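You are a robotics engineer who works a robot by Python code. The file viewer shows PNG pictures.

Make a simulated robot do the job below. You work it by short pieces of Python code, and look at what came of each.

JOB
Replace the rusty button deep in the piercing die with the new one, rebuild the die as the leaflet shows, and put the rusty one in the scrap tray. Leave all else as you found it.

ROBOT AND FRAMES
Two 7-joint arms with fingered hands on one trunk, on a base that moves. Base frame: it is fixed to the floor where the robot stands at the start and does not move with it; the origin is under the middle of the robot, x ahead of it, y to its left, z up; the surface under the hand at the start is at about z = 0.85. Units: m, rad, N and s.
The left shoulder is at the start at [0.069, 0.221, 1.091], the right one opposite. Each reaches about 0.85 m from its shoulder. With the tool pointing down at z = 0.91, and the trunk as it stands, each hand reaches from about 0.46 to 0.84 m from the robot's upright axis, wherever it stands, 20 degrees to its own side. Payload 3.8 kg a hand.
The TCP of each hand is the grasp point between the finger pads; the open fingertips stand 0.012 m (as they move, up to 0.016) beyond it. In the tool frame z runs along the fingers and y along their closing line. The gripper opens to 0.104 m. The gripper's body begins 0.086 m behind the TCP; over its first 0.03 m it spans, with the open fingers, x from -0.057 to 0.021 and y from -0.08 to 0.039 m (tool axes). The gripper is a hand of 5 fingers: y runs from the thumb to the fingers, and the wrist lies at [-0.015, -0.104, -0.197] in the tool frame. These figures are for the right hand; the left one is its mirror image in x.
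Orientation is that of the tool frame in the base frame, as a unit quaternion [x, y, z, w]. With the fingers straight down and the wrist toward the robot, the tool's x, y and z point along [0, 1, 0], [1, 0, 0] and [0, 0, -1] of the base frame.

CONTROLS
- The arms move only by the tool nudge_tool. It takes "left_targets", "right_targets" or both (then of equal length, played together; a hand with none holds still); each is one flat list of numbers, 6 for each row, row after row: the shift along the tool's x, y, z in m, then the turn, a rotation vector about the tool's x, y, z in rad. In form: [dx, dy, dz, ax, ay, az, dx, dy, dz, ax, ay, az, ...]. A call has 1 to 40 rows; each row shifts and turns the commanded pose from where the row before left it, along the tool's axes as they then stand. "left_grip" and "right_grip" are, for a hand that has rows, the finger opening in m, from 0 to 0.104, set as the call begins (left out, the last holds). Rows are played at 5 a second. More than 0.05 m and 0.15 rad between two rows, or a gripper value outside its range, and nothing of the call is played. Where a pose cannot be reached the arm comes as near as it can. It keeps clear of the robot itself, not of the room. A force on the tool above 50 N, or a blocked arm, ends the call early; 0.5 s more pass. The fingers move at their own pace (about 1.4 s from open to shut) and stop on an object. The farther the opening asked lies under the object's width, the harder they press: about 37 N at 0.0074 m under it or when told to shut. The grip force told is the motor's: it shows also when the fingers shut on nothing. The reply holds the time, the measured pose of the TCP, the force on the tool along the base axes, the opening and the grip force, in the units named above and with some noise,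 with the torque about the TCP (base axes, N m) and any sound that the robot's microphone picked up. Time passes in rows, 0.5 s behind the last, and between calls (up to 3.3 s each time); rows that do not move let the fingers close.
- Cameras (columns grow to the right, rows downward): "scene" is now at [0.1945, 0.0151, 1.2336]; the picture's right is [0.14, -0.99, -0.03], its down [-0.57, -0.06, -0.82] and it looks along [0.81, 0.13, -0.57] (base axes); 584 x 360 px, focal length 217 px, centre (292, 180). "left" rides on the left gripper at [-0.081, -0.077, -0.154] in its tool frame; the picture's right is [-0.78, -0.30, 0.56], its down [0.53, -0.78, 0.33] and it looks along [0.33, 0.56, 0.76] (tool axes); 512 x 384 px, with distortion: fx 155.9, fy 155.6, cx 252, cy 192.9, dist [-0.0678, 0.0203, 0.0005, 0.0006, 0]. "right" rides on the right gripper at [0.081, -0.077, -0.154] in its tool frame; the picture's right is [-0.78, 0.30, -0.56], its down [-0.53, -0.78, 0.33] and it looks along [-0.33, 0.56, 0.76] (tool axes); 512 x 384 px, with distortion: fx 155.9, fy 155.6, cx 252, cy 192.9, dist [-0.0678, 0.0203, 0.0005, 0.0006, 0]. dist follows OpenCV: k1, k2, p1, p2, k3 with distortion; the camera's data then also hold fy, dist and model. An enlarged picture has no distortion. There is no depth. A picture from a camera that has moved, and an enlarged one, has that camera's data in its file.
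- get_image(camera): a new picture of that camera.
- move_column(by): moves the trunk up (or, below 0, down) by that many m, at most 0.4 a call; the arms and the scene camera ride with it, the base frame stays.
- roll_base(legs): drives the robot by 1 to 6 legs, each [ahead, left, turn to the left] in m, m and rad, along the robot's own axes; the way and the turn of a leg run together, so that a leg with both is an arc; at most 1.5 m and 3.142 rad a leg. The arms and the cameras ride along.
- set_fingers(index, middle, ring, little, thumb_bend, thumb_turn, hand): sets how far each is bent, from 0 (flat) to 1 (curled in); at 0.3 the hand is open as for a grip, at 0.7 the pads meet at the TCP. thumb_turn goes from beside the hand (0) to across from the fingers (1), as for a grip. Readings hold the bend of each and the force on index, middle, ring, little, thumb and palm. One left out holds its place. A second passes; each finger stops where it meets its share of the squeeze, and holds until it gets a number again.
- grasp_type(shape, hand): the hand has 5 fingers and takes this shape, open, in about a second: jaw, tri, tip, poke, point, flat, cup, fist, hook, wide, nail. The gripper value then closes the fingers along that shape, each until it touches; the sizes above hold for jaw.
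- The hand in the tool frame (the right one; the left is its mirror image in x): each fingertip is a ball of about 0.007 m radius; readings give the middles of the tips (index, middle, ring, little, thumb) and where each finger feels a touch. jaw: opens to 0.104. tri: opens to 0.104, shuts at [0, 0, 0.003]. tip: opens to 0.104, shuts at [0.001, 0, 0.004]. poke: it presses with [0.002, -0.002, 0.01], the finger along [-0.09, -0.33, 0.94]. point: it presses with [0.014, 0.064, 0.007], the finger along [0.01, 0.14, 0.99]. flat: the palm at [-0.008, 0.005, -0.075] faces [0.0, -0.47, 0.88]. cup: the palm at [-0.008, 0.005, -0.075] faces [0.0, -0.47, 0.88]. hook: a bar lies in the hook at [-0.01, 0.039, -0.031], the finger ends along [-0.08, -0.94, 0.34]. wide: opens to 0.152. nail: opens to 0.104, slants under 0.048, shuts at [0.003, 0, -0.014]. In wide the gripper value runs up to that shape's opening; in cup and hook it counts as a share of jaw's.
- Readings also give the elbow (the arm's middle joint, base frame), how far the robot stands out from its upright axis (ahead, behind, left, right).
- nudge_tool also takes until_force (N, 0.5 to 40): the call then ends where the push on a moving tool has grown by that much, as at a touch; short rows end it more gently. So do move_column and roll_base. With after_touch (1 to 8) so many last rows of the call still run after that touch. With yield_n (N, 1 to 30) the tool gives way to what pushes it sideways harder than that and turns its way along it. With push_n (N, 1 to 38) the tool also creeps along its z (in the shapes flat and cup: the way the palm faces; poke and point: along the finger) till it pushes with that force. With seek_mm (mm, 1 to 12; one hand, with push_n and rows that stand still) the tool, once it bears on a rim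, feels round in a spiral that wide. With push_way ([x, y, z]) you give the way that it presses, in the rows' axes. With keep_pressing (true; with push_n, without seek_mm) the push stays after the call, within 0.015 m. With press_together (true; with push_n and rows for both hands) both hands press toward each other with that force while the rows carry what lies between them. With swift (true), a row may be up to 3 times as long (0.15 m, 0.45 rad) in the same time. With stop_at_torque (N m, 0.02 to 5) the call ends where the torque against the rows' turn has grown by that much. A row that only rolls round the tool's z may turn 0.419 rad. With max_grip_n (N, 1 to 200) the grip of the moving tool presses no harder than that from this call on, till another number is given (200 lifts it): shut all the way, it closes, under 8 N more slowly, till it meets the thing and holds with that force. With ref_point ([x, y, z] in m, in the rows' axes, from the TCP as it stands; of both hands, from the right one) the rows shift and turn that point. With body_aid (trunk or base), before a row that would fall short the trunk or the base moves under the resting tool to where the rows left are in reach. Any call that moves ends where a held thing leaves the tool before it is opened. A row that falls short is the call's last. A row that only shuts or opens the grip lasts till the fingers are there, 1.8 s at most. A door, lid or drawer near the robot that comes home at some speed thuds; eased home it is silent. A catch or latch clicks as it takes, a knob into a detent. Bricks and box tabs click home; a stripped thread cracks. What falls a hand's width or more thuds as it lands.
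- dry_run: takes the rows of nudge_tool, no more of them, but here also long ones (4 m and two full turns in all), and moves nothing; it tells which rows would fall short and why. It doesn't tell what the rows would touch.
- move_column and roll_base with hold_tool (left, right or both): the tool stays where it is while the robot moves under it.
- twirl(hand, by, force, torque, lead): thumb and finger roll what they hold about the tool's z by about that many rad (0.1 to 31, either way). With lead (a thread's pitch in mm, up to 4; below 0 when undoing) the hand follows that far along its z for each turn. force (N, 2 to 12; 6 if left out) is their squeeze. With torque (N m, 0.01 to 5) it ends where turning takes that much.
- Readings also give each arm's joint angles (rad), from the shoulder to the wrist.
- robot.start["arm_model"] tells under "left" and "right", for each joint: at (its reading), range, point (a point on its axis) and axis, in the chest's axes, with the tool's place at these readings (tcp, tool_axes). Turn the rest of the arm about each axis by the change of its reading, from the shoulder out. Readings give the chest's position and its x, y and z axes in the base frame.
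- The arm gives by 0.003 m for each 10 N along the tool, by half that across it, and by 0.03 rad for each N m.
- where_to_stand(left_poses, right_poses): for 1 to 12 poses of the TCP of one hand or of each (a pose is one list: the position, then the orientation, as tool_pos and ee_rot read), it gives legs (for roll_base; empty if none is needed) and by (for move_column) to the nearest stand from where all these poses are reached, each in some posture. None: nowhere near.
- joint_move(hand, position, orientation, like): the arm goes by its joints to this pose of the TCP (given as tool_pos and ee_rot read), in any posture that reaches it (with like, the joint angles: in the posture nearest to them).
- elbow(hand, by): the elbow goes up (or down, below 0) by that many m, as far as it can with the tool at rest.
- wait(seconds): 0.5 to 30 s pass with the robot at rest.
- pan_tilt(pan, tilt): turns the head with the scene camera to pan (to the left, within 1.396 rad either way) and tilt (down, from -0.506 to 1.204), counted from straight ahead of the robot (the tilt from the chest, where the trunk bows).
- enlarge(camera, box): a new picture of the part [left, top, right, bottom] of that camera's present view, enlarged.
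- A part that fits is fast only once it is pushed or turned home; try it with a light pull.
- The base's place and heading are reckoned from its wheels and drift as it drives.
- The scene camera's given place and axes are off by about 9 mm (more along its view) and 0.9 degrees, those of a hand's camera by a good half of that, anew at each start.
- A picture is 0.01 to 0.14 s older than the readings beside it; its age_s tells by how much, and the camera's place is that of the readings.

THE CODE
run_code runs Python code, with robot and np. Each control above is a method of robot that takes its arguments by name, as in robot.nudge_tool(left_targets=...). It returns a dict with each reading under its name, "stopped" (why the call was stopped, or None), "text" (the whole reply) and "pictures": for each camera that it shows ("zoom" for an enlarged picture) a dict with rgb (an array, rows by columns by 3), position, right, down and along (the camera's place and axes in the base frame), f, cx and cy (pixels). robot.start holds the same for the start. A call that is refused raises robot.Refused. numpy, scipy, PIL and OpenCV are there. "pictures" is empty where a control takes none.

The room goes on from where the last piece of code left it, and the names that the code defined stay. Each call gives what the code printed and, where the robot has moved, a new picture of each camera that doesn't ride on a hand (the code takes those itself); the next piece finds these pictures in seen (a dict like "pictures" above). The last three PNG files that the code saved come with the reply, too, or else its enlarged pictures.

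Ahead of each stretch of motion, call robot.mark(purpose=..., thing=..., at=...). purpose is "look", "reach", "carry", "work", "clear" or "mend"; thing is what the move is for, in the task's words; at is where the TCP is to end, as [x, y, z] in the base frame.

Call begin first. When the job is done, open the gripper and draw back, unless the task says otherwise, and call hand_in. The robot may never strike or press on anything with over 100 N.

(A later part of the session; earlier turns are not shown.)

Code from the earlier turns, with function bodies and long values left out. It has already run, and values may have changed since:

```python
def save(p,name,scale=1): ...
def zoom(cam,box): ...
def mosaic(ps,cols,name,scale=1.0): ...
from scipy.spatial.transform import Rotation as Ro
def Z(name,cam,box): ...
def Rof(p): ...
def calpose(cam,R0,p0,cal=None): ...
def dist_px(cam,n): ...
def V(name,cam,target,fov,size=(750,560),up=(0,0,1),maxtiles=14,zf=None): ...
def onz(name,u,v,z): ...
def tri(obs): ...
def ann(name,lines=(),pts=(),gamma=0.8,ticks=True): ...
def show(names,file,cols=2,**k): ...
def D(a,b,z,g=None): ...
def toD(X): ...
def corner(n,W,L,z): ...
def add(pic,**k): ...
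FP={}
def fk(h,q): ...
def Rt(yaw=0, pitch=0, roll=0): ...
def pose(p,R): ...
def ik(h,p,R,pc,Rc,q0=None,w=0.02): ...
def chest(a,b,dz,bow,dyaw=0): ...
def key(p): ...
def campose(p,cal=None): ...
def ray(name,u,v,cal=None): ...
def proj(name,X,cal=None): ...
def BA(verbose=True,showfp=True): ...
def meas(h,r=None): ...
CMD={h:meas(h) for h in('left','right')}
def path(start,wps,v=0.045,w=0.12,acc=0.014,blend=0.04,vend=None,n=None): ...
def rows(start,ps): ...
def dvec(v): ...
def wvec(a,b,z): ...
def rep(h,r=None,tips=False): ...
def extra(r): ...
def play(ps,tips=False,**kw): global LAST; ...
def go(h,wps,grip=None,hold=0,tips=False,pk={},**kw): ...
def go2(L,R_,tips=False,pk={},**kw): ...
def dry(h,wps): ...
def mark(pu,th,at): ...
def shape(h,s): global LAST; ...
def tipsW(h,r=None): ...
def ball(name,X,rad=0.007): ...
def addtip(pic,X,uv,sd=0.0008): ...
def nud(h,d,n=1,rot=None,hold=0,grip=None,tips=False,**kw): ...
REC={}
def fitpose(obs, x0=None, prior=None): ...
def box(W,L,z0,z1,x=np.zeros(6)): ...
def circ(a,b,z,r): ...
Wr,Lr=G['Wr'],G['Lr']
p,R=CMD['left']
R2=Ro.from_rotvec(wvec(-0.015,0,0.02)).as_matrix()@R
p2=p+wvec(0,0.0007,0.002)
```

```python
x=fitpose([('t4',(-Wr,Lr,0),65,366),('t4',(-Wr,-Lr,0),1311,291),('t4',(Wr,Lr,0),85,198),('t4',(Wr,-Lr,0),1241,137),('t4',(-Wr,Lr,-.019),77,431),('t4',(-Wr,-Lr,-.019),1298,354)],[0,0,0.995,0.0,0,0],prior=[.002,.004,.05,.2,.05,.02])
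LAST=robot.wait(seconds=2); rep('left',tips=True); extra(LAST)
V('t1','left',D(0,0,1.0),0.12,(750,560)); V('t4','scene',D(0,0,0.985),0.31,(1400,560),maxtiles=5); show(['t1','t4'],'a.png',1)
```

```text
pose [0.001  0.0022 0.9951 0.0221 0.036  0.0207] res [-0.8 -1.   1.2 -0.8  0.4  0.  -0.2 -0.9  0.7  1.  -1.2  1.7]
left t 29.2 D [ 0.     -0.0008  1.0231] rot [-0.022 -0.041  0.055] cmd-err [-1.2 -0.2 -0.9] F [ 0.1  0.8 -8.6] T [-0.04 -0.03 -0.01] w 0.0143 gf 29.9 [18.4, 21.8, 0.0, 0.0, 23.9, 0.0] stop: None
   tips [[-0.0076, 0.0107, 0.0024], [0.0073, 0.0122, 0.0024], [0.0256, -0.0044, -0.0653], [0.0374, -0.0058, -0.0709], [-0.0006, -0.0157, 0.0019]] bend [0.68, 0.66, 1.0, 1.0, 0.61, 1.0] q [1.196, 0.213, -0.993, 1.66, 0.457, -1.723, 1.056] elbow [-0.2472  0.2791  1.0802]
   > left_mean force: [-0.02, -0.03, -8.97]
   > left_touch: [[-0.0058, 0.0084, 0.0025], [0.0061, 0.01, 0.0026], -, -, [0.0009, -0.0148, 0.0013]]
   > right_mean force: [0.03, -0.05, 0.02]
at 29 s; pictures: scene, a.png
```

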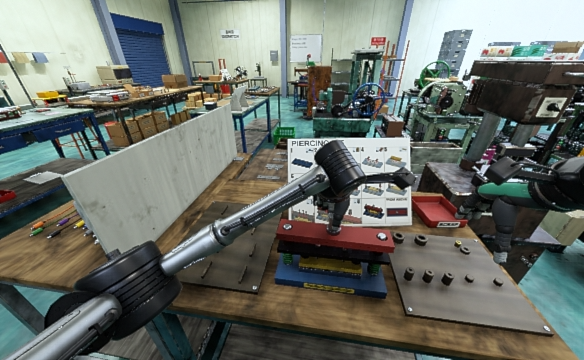

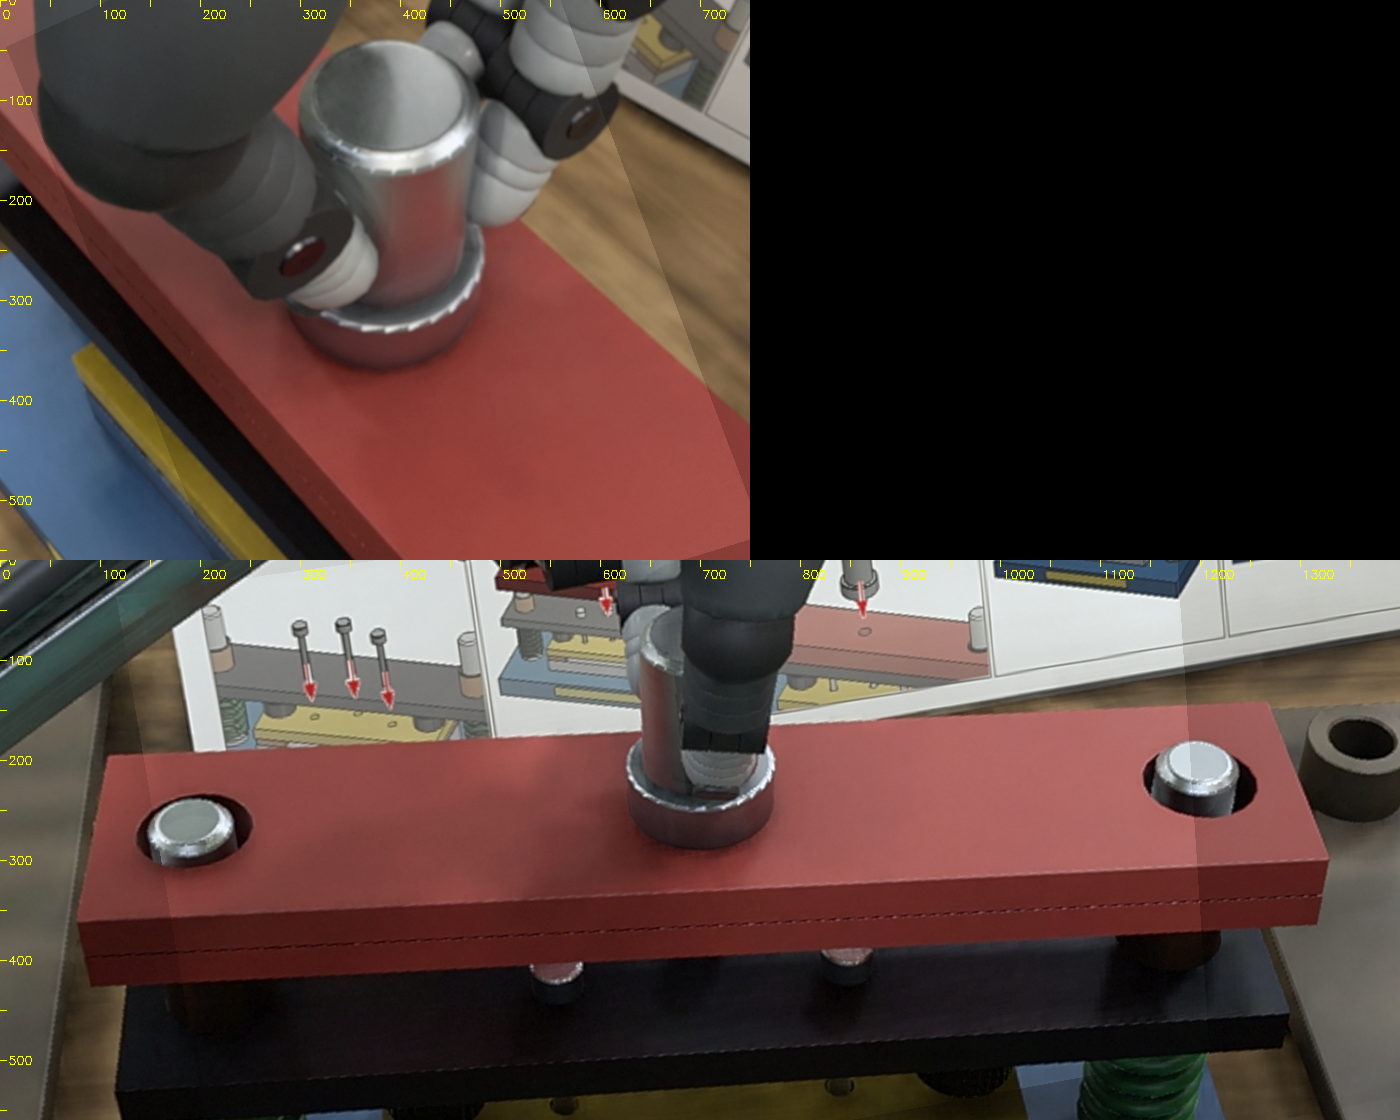

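```python
for i in range(5):
    LAST=robot.wait(seconds=0.5); t_=np.array(LAST['left_fingertips'])[[0,1,4]]
    print(LAST['time_s'],t_.ravel(),LAST['left_finger forces'],LAST['left_width'],LAST['left_wrist_torque'])
V('t4','scene',D(0,0,0.985),0.31,(1400,560),maxtiles=5); show(['t4'],'a.png',1)
```

```text
29.7 [-0.0076  0.0107  0.0024  0.0073  0.0122  0.0024 -0.0006 -0.0157  0.0019] [18.4, 21.8, 0.0, 0.0, 23.9, 0.1] 0.0143 [-0.03, 0.01, 0.02]
30.2 [-0.0063  0.0099  0.0029  0.0103  0.0128  0.0015  0.001  -0.0164  0.0014] [12.0, 11.4, 0.1, 0.0, 21.9, 0.1] 0.0159 [-0.04, -0.03, -0.04]
30.8 [-0.0066  0.0098  0.0022  0.0078  0.0129  0.0017 -0.0002 -0.0174  0.0022] [14.0, 15.4, 0.0, 0.0, 23.6, 0.0] 0.0157 [-0.04, -0.03, -0.07]
31.4 [-0.0066  0.0098  0.0022  0.0078  0.0129  0.0017 -0.0002 -0.0174  0.0022] [14.1, 15.3, 0.0, 0.0, 23.7, 0.1] 0.0157 [-0.07, -0.05, -0.12]
31.9 [-0.0066  0.0098  0.0022  0.0078  0.0129  0.0017 -0.0002 -0.0174  0.0022] [13.9, 15.4, 0.0, 0.0, 23.5, 0.1] 0.0157 [-0.03, -0.02, -0.05]
at 32 s; pictures: scene, a.png
```

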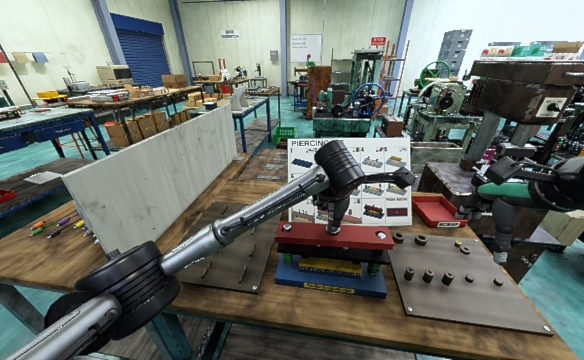

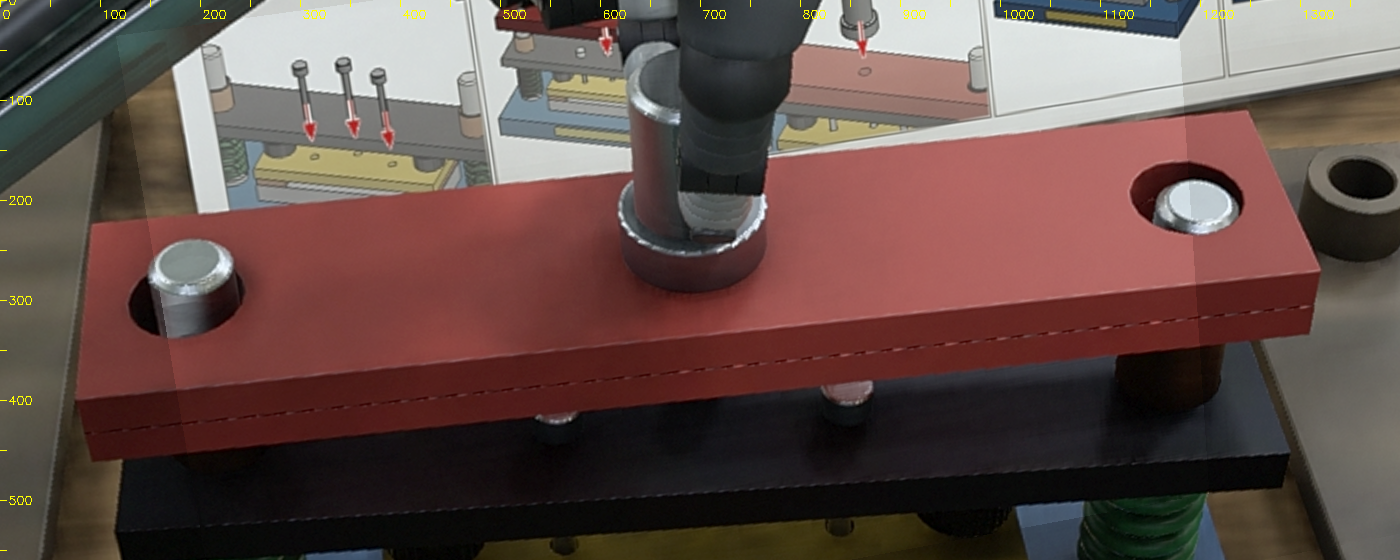

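```python
mark('mend','top plate, by its shank',CMD['left'][0])
r=nud('left',(0,0,0),1,hold=2,max_grip_n=18)
for i in range(6):
    LAST=robot.wait(seconds=0.8); t_=np.array(LAST['left_fingertips'])[[0,1,4]]
    print(LAST['time_s'],t_.ravel(),LAST['left_finger forces'],LAST['left_width'],LAST['left_wrist_torque'],LAST['left_mean force'])
V('t4','scene',D(0,0,0.985),0.31,(1400,560),maxtiles=5); V('t1','left',D(0,0,1.0),0.12,(750,560)); show(['t4','t1'],'a.png',1)
```

```text
left t 32.9 D [ 0.0011 -0.0008  1.0235] rot [-0.022 -0.043  0.062] cmd-err [-0.1 -0.2 -0.5] F [-0.3  1.  -9.1] T [-0.   -0.02 -0.08] w 0.0168 gf 18.2 [5.7, 6.7, 0.0, 0.1, 13.1, 0.0] stop: None
   > left_mean force: [0.05, 0.12, -9.11]
   > left_touch: [[-0.006, 0.0066, 0.0018], [0.0077, 0.0078, 0.002], -, -, [0.0001, -0.0147, 0.0011]]
   > right_mean force: [0.23, -0.06, -0.09]
   > left joints allow a turn about the tool's z of: [2.443, -1.745]
33.7 [-0.0088  0.0113  0.0024  0.0086  0.0142  0.0035 -0.002  -0.0166  0.0018] [6.9, 8.8, 0.0, 0.0, 12.6, 0.1] 0.0162 [0.02, -0.07, -0.03] [-0.04, 0.35, -8.67]
34.5 [-0.0088  0.0113  0.0024  0.0086  0.0142  0.0035 -0.002  -0.0166  0.0018] [6.9, 8.7, 0.0, 0.1, 12.5, 0.0] 0.0162 [-0.03, -0.03, -0.05] [0.0, -0.04, -8.82]
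35.3 [-0.0088  0.0113  0.0024  0.0086  0.0142  0.0035 -0.002  -0.0166  0.0018] [6.9, 8.7, 0.0, 0.0, 12.4, 0.1] 0.0162 [-0.01, -0.02, -0.08] [-0.16, 0.21, -8.83]
36.1 [-0.0088  0.0113  0.0024  0.0086  0.0142  0.0035 -0.002  -0.0166  0.0018] [7.0, 8.7, 0.0, 0.0, 12.5, 0.0] 0.0162 [-0.02, -0.02, -0.07] [0.59, 0.16, -8.84]
36.9 [-0.0088  0.0113  0.0024  0.0086  0.0142  0.0035 -0.002  -0.0166  0.0018] [7.0, 8.7, 0.1, 0.0, 12.4, 0.0] 0.0162 [0.0, -0.05, -0.08] [0.04, -0.01, -8.76]
37.7 [-0.0088  0.0113  0.0024  0.0086  0.0142  0.0035 -0.002  -0.0166  0.0018] [6.9, 8.7, 0.0, 0.1, 12.4, 0.0] 0.0162 [0.0, -0.04, -0.04] [0.05, -0.02, -9.2]
at 38 s; pictures: scene, a.png
```

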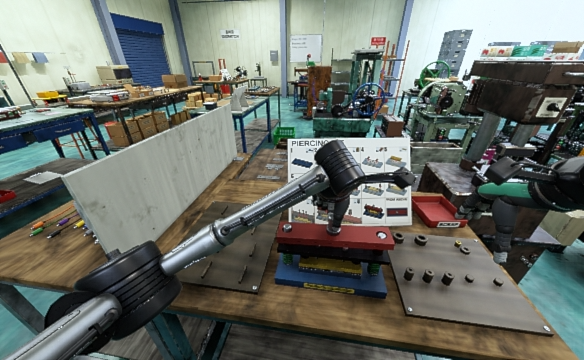

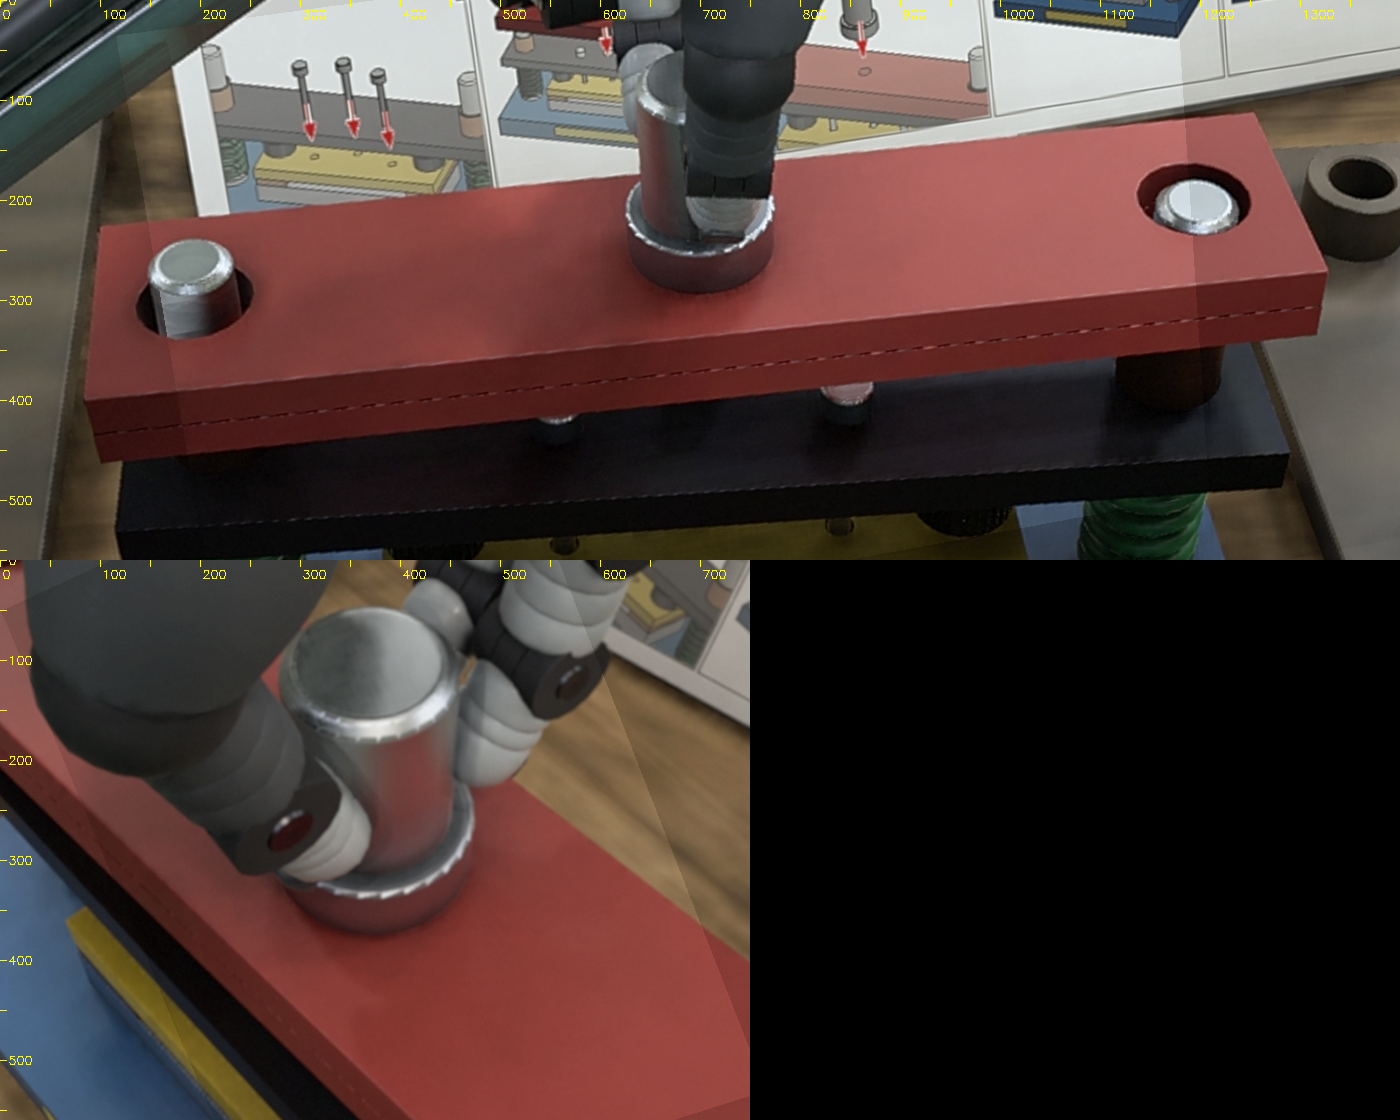

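```python
x=fitpose([('t4',(-Wr,Lr,0),85,400),('t4',(-Wr,-Lr,0),1328,270),('t4',(Wr,Lr,0),102,227),('t4',(Wr,-Lr,0),1255,113),('t4',(-Wr,Lr,-.019),101,463),('t4',(-Wr,-Lr,-.019),1317,334)],[0,0,0.995,0.0,0,0],prior=[.002,.004,.05,.2,.05,.02])
p,R=CMD['left']; R2=Ro.from_rotvec(wvec(0.025,0,-0.045)).as_matrix()@R
mark('carry','top plate to its rests',D(0.208,0.313,0.935))
go('left',[(p+[0,0,0.003],R2),(p+[0,0,0.042],R2)],tips=True,pk=dict(v=0.005,w=0.03,acc=0.004,blend=0.002),until_force=4)
V('t4','scene',D(0,0,1.03),0.31,(1400,560),maxtiles=5); show(['t4'],'a.png',1)
```

```text
pose [ 0.0004 -0.0003  0.9941 -0.0326  0.0145  0.0254] res [-0.8 -0.6  0.4 -0.1 -0.3  0.4  0.1 -0.6  1.1  0.1 -0.5  0.7]
left t 40.1 D [0.0005 0.0006 1.0655] rot [-0.    -0.037  0.012] cmd-err [-0.7  1.2 -0.5] F [ 0.4 -0.3 -8.5] T [ 0.01 -0.01 -0.02] w 0.0155 gf 18.1 [6.4, 8.6, 0.1, 0.1, 12.5, 0.0] stop: None
   tips [[-0.0088, 0.0113, 0.0024], [0.0086, 0.0142, 0.0035], [0.0256, -0.0044, -0.0653], [0.0374, -0.0058, -0.0709], [-0.0018, -0.0164, 0.003]] bend [0.68, 0.67, 1.0, 1.0, 0.62, 1.0] q [1.328, 0.225, -1.011, 1.641, 0.583, -1.752, 1.028] elbow [-0.2348  0.2869  1.1179]
   > left_touch: [[-0.0067, 0.0069, 0.0028], [0.0061, 0.0089, 0.0017], -, -, [-0.0017, -0.0151, 0.0035]]
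   > left joints allow a turn about the tool's z of: [2.269, -1.571]
at 40 s; pictures: scene, a.png
```

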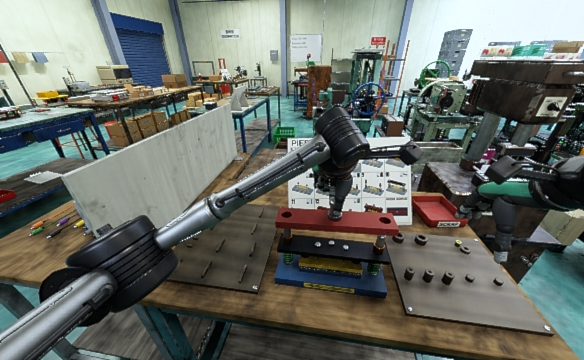

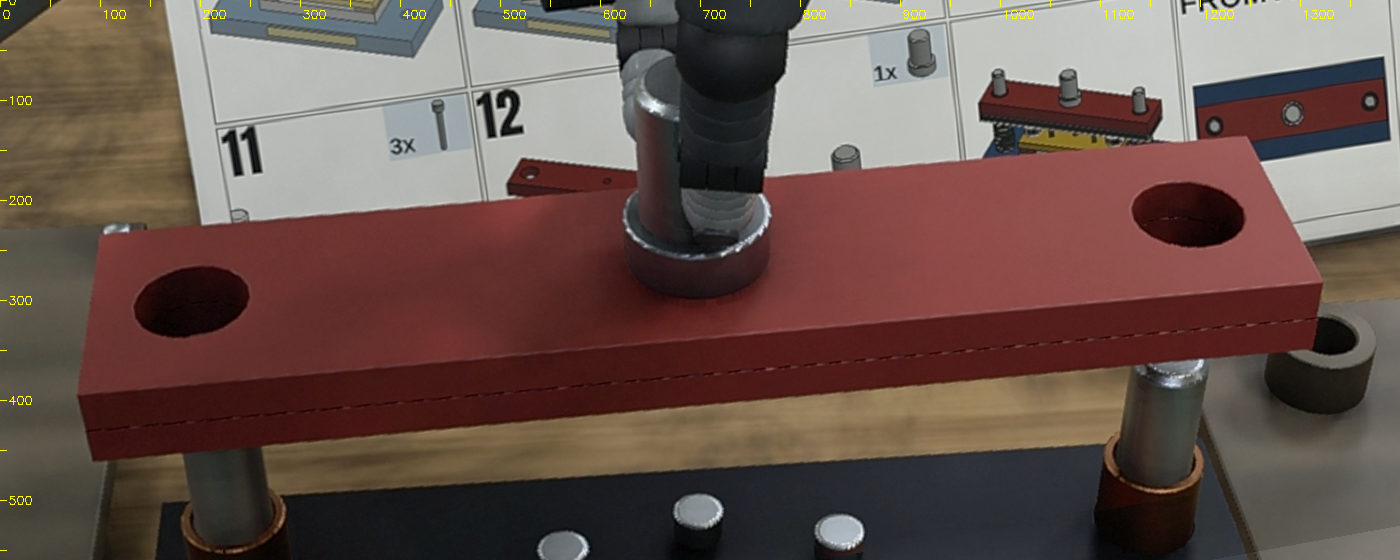

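```python
x=fitpose([('t4',(-Wr,Lr,0),78,396),('t4',(-Wr,-Lr,0),1322,283),('t4',(Wr,Lr,0),102,235),('t4',(Wr,-Lr,0),1246,137),('t4',(-Wr,Lr,-.019),93,461),('t4',(-Wr,-Lr,-.019),1313,348)],[0,0,1.036,0.0,0,0],prior=[.002,.004,.05,.2,.05,.05])
def Rd(rv): # rotation given in die axes -> world
    return Ro.from_rotvec(wvec(*rv)).as_matrix()
def hand_for(h,x,tgt,tyaw=0):
    # hand pose that brings a part now at pose x (die frame) to tgt, level
    p,R=meas(h); Q=Rd((0,0,tyaw))@Rd(x[3:]).T
    return D(*tgt)+Q@(p-D(*x[:3])),Q@R
pT,RT=hand_for('left',x,(0.208,0.313,0.889)); print(toD(pT),dvec(Ro.from_matrix(RT@Rt().T).as_rotvec()))
W_=[(D(0.01,0.12,1.07),RT),(D(0.08,0.30,1.06),RT),(pT+[0,0,0.07],RT),(pT+[0,0,0.014],RT)]
dry('left',W_)
```

```text
pose [ 0.0004  0.0005  1.036  -0.0241  0.013   0.021 ] res [-0.8 -1.4  1.1 -1.4 -0.4 -0.1  0.7 -0.4  1.3  1.6 -2.   1.7]
[0.2077 0.3124 0.9185] [ 0.0236 -0.0504 -0.0093]
every row is in reach
left fingertips at the last pose, as now bent (base frame): [[0.987, 0.325, 0.931], [0.994, 0.341, 0.931], [0.979, 0.363, 0.999], [0.98, 0.374, 1.005], [0.962, 0.341, 0.93]]
at 40 s; pictures: scene
```

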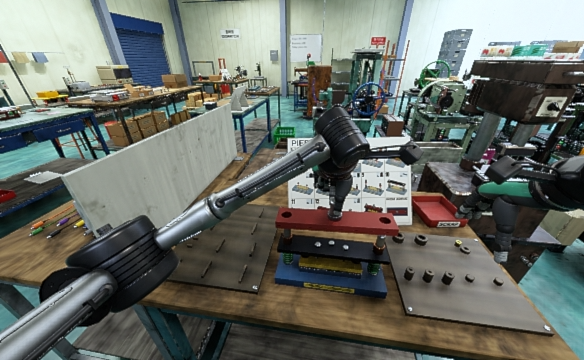

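```python
mark('carry','top plate to its rests',pT)
go('left',W_,tips=True,pk=dict(v=0.03,acc=0.006,blend=0.06))
V('t4','scene',D(0.208,0.313,0.9),0.33,(1400,700),maxtiles=5); V('t1','left',D(0.208,0.28,0.89),0.33,(1000,700),maxtiles=10); show(['t4','t1'],'a.png',1)
```

```text
left t 45.4 D [0.2093 0.3119 0.9333] rot [ 0.026 -0.052 -0.008] cmd-err [ 1.6 -0.5  0.8] F [ 0.1  0.6 -8.8] T [-0.    0.01 -0.05] w 0.0159 gf 18.3 [6.6, 8.2, 0.0, 0.0, 12.5, 0.0] stop: None
   tips [[-0.0088, 0.0113, 0.0024], [0.0086, 0.0131, 0.0033], [0.0256, -0.0044, -0.0653], [0.0374, -0.0058, -0.0709], [-0.0008, -0.0177, 0.0016]] bend [0.68, 0.66, 1.0, 1.0, 0.62, 1.0] q [1.368, 0.318, -0.808, 0.482, 0.805, -0.908, 0.038] elbow [-0.2377  0.3153  1.1367]
   > left_touch: [[-0.0055, 0.0068, 0.0032], [0.0067, 0.01, 0.003], -, -, [-0.0009, -0.0148, 0.0028]]
   > left joints allow a turn about the tool's z of: [0.0, -0.524]
at 45 s; pictures: scene, a.png
```

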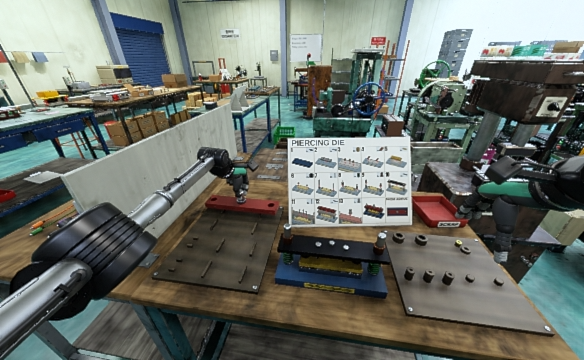

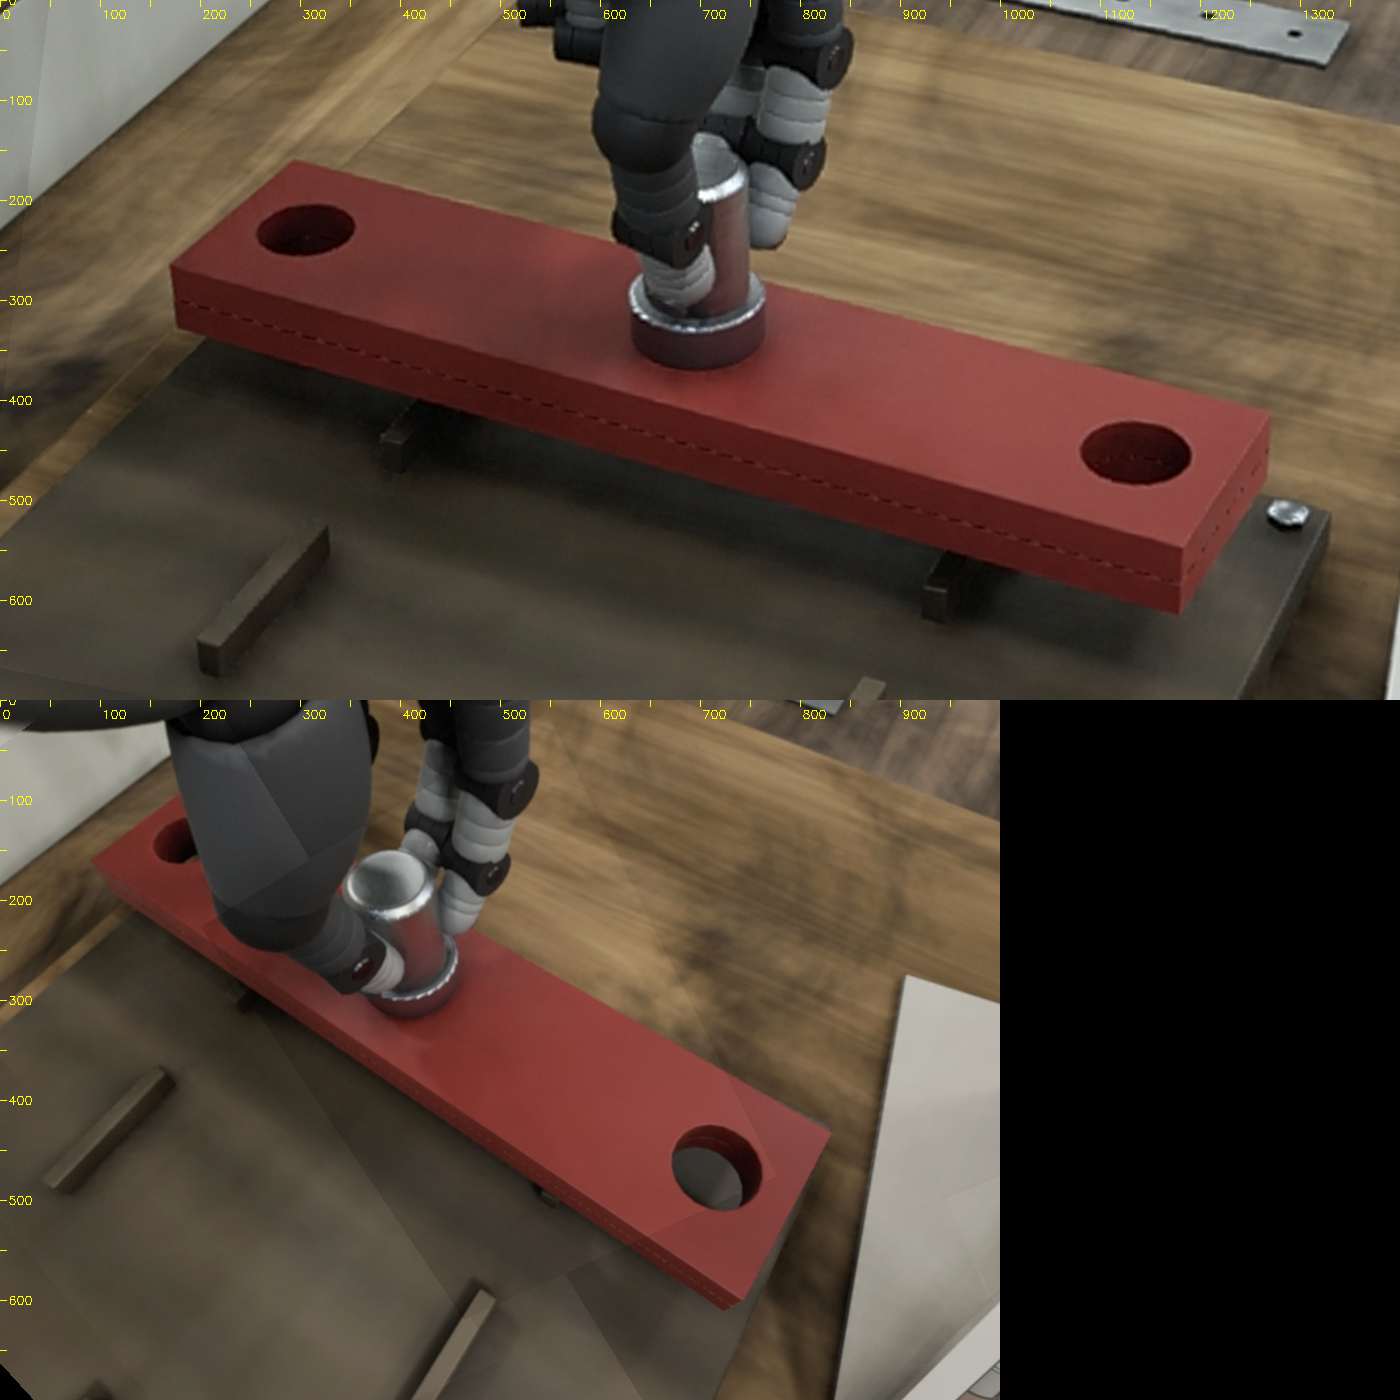

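```python
mark('carry','top plate to its rests',pT)
r=nud('left',(-0.001,0,-0.021),7,until_force=7)
V('t4','scene',D(0.208,0.313,0.9),0.33,(1400,700),maxtiles=5); show(['t4'],'a.png',1)
```

```text
left t 47.4 D [0.2057 0.3108 0.9206] rot [ 0.027 -0.052 -0.012] cmd-err [-1.  -1.6  9.1] F [ 0.4 -0.7 -5.6] T [-0.02  0.02 -0.05] w 0.0167 gf 18.0 [9.6, 9.9, 0.0, 0.1, 13.3, 0.0] stop: stopped in row 7 (left hand): the force on the tool changed by as much as was asked; the commanded pose now lies on the row's line, as far along as the tool got
   > left_touch: [[-0.0049, 0.0079, 0.0031], [0.0063, 0.0106, 0.0017], -, -, [-0.0014, -0.0139, 0.0032]]
   > left joints allow a turn about the tool's z of: [0.175, -0.524]
   > stopped in row 7 (left hand): the force on the tool changed by as much as was asked; the commanded pose now lies on the row's line, as far along as the tool got
at 47 s; pictures: scene, a.png
```

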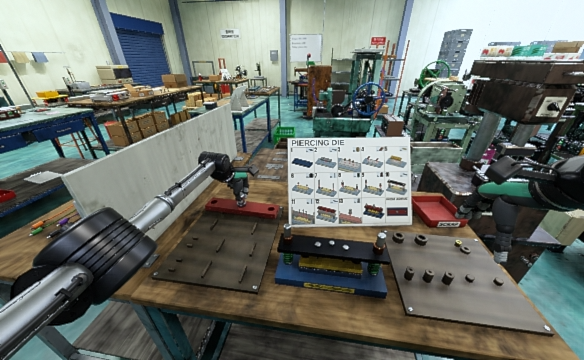

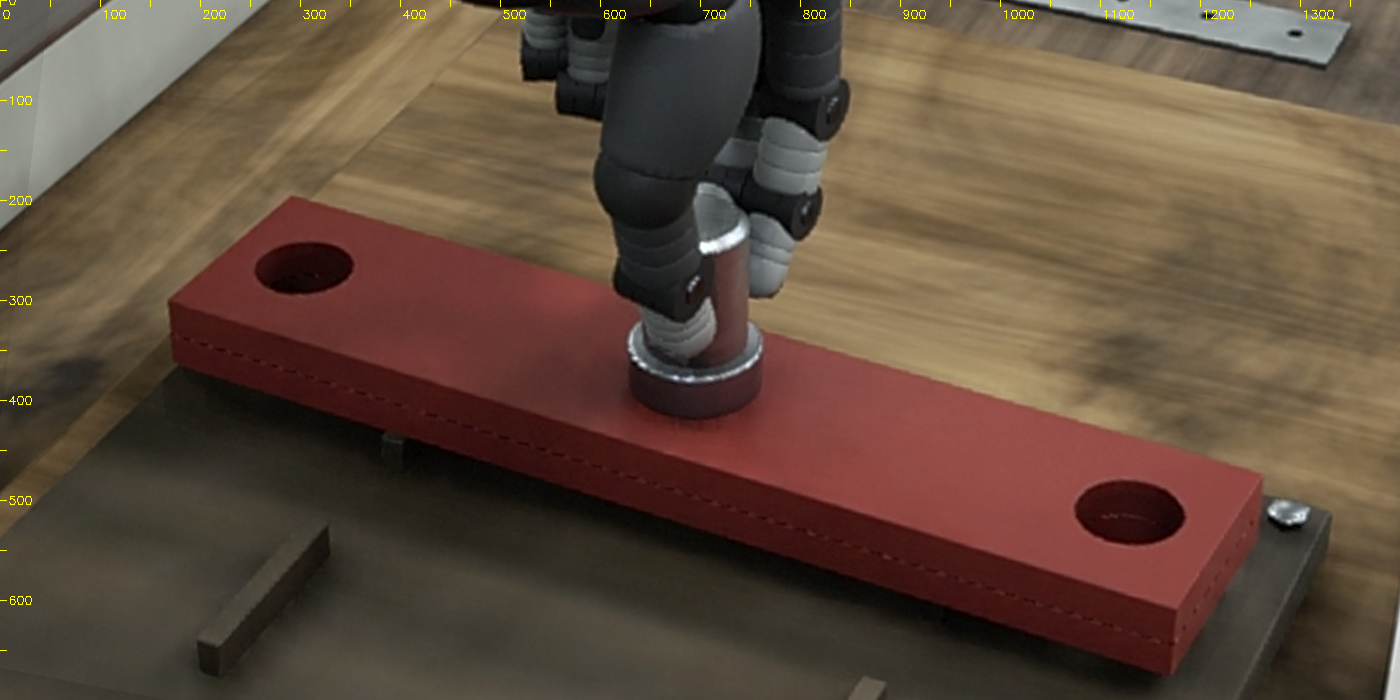

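```python
REC['top_place']=meas('left')
mark('clear','top plate',D(-0.02,0.31,1.03))
r=nud('left',(0,0,-0.0015),1,hold=1,grip=0.05)
p,R=CMD['left']
go('left',[(p+[0,0,0.06],R),(D(0.1,0.31,1.02),Rt(-0.15)),(D(-0.02,0.31,1.03),Rt(-0.4))],pk=dict(blend=0.03),tips=True)
C0=D(0,0,0.945)
V('s11','scene',C0,0.30,(1400,700),maxtiles=8); V('l11','left',C0,0.2,(1000,900),maxtiles=10); V('r11','right',D(0,-0.03,0.945),0.2,(1000,900),maxtiles=10)
show(['s11'],'a.png',1); show(['l11'],'b.png',1); show(['r11'],'c.png',1)
```

```text
left t 49.0 D [0.2063 0.3121 0.9179] rot [ 0.027 -0.052 -0.012] cmd-err [ 0.7  1.3 -1.2] F [ 0.2 -0.   0.6] T [ 0.04 -0.01 -0.02] w 0.0491 gf 0.0 [0.0, 0.0, 0.0, 0.1, 0.0, 0.1] stop: None
   > left joints allow a turn about the tool's z of: [0.0, -0.524]
left t 51.5 D [-0.0189  0.3087  1.0286] rot [ 0.006 -0.005 -0.398] cmd-err [ 1.1 -1.3 -1.4] F [0.7 0.7 0.2] T [ 0.03 -0.    0.  ] w 0.0491 gf 0.0 [0.1, 0.0, 0.0, 0.0, 0.1, 0.0] stop: None
   tips [[-0.0085, 0.0316, 0.0037], [0.0091, 0.0318, 0.0032], [0.0257, -0.0066, -0.0561], [0.0368, -0.0081, -0.0616], [-0.0004, -0.0335, 0.0028]] bend [0.51, 0.51, 0.95, 0.96, 0.5, 1.0] q [0.894, 1.087, -0.546, 1.847, 1.232, -1.309, 0.129] elbow [-0.3893  0.4961  1.1127]
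   > left joints allow a turn about the tool's z of: [2.793, -3.142]
at 51 s; pictures: scene, a.png, b.png, c.png
```

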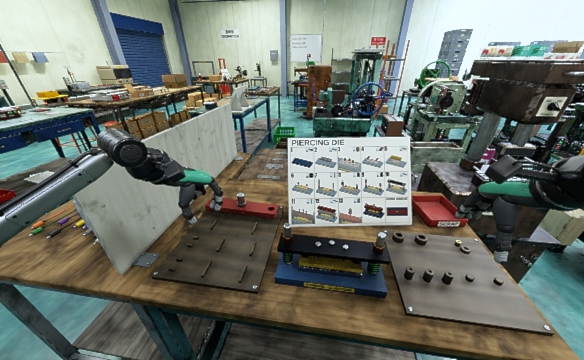

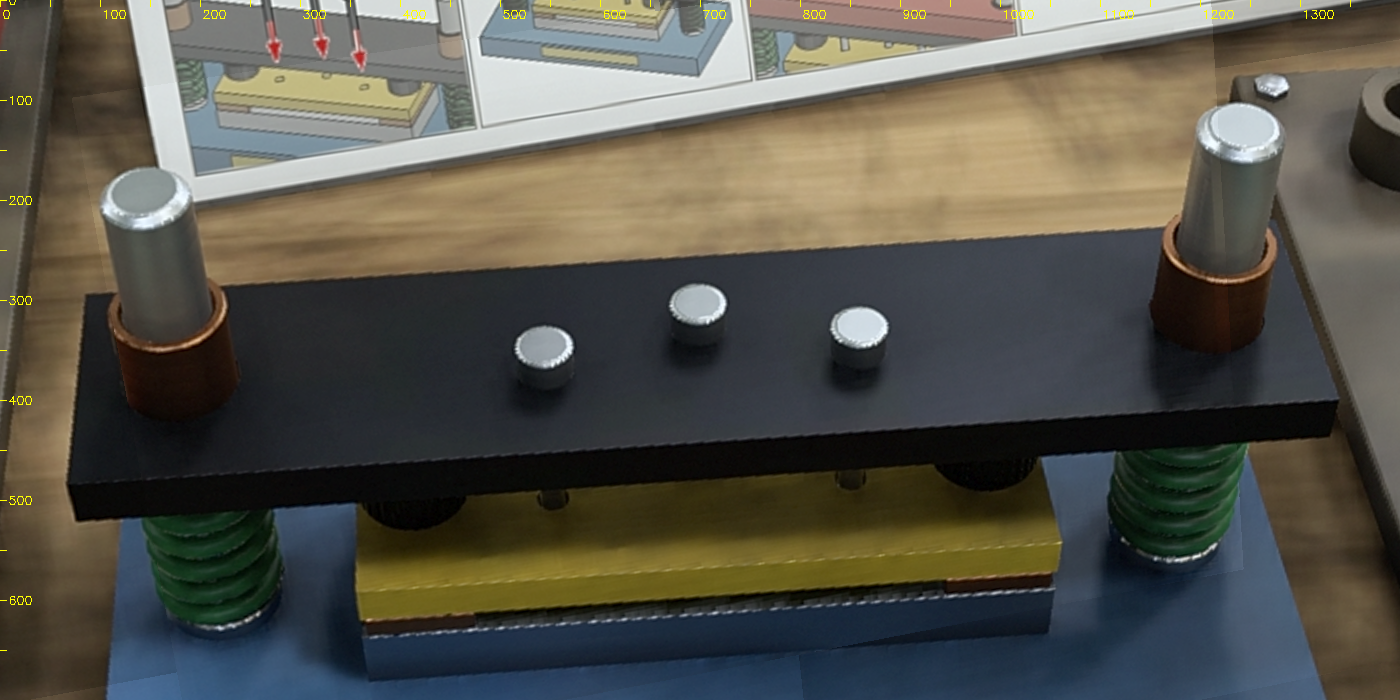

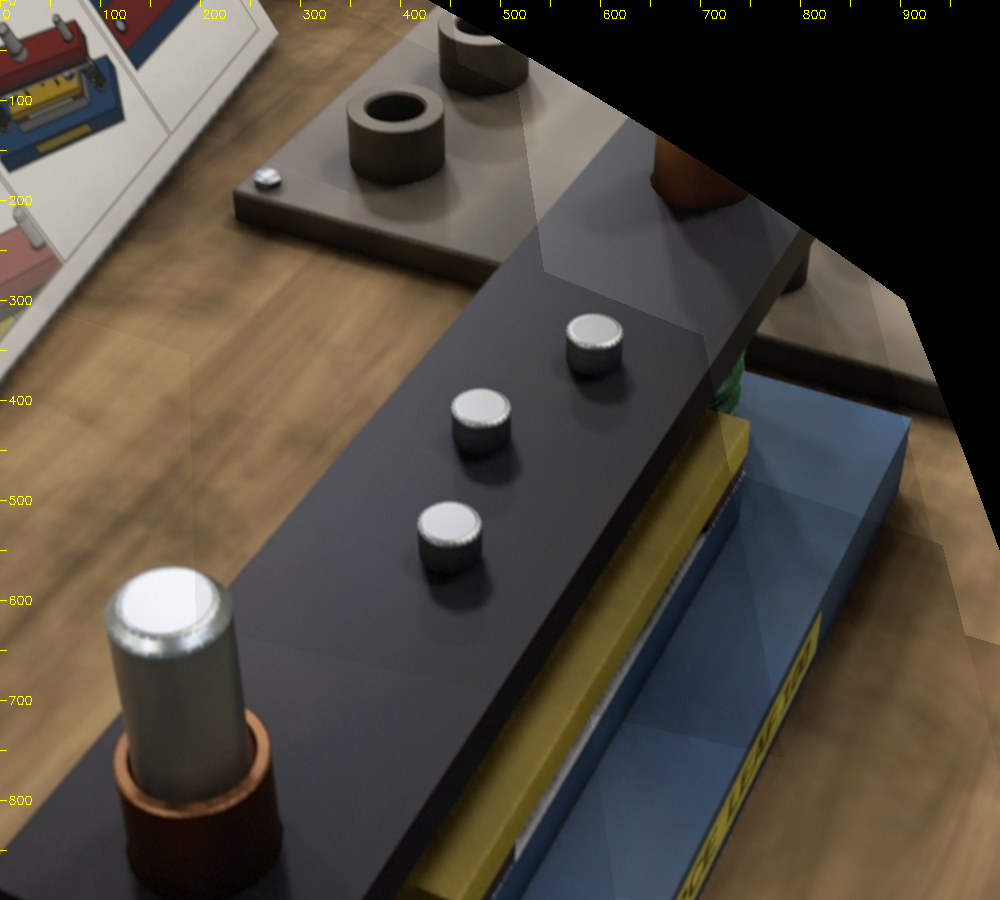

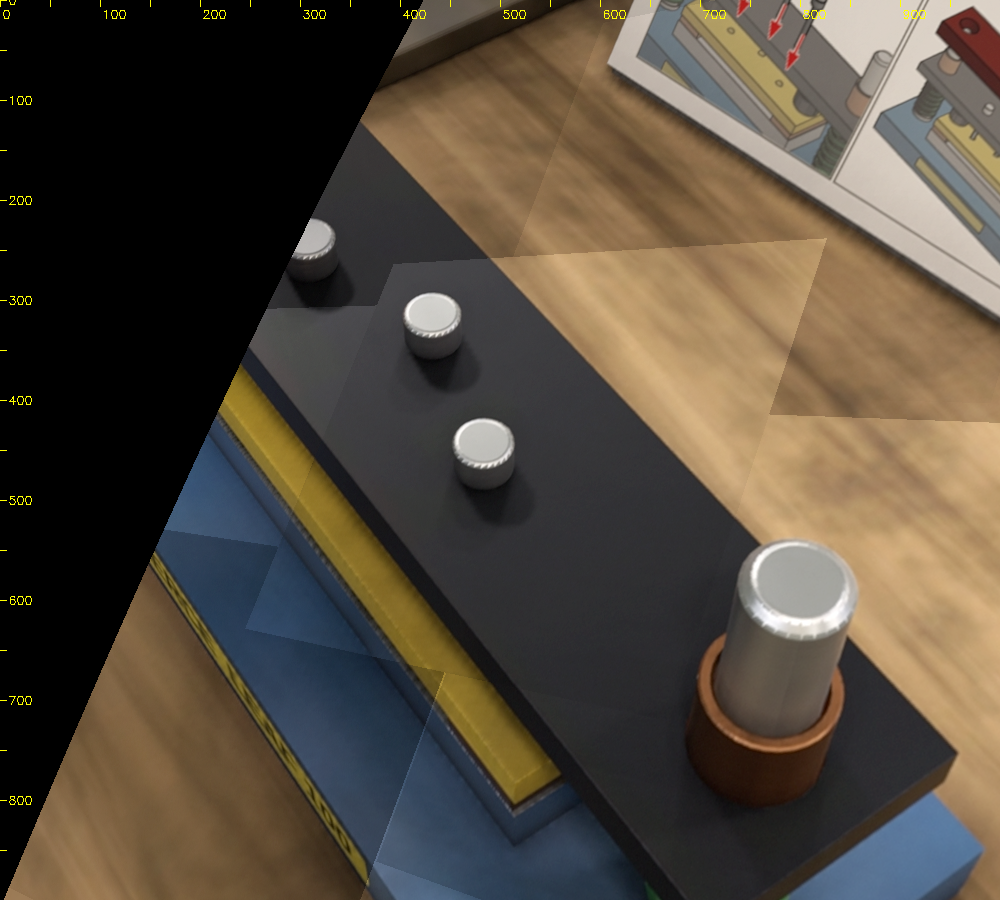

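```python
add('s11',pilL=(146,191),pilR=(1243,126),puL=(544,345),puM=(698,301),puR=(859,325),d0FL=(369,681),d0FR=(1048,632),boltR_BL=(1272,84))
add('l11',pilL=(169,601),puL=(449,521),puM=(481,406),puR=(594,329),bFR=(911,419),pSock1=(395,107),boltR_BL=(267,176),labTR=(821,612))
add('r11',pilR=(798,580),puM=(432,312),puR=(484,440),bBR=(983,849),d0FR=(516,846),leafBL=(607,63))
BA(showfp=False)
for n in('puL','puM','puR','sock1','sock2','sock3','pilL','pilR'): print(n,toD(FP[n]))
x=fitpose([('s11',(-Wr,Lr,0),68,485),('s11',(-Wr,-Lr,0),1338,400),('s11',(Wr,Lr,0),86,295),('r11',(Wr,-Lr,0),958,754),('s11',(-Wr,Lr,-.0108),76,521)],[0,0,0.945,0.0,0,0],prior=[.002,.004,.05,.2,.05,.05])
REC['pp_pose']=x
ls=[]
for n in('puL','puM','puR'):
    a,b,z=toD(FP[n]); ls+=[circ(a,b,z-0.0005,0.006),circ(a,b,x[2],0.006)]
mosaic([ann('s11',lines=ls)[250:450,450:950],ann('l11',lines=ls)[290:600,380:700],ann('r11',lines=ls)[200:520,250:560]],3,'a.png')
```

```text
rms 64.60170704191088 [(('t4', 'newBtn'), array([890.7,   1.8])), (('t3', 'newBtn'), array([779.5, 104.3])), (('t3', 'ped1'), array([496.2, 119.3])), (('t3', 'sock3'), array([-356.7,  -24.5])), (('s7', 'boltR_BR'), array([-266.7,   40.9]))]
{'cx': (0.6812, 6.3), 'cy': (0.075, 5.5), 'psi': (-0.3071, 4.2), 'Lb': (0.1322, 0.7), 'Wb': (0.0534, 0.3), 'zt': (0.8177, 7.3), 'zb': (0.8417, 7.2), 'Lr': (0.1289, 0.7), 'Wr': (0.0272, 0.2), 'zr': (0.9309, 7.1), 'zr0': (0.9123, 7.2), 'zk0': (0.9018, 7.2), 'Ly': (0.0753, 0.4), 'Wy': (0.0265, 0.2), 'zy': (0.8735, 7.2)}
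{'scene': array([ 0.0298,  0.0312,  0.0307, -0.0125,  0.0743, -0.0062]), 'left': array([ 0.0499, -0.0099,  0.0282,  0.0125, -0.0152,  0.0037]), 'right': array([-0.0047,  0.0234,  0.0369, -0.0497,  0.1388,  0.0138]), 'ep0': array([-0.0036,  0.0102,  0.0133])}
pose noise max [0.16   0.0217 0.0195 0.3734 0.7044 0.008 ]
puL [-0.0052  0.0329  0.9214]
puM [0.0045 0.0006 0.9215]
puR [-0.0054 -0.0316  0.9215]
sock1 [ 0.005  -0.1961  0.8587]
sock2 [ 0.0048 -0.2396  0.859 ]
sock3 [ 0.0587 -0.3153  0.8154]
pilL [-0.0006  0.1073  0.9652]
pilR [-0.0022 -0.1066  0.9672]
pose [ 0.0061  0.0018  0.9068 -0.0791 -0.0394 -0.0692] res [-8.5  3.2  2.2  2.2  8.2 -0.7  3.7 -1.1 -3.4 -0.5]
at 51 s; pictures: a.png
```

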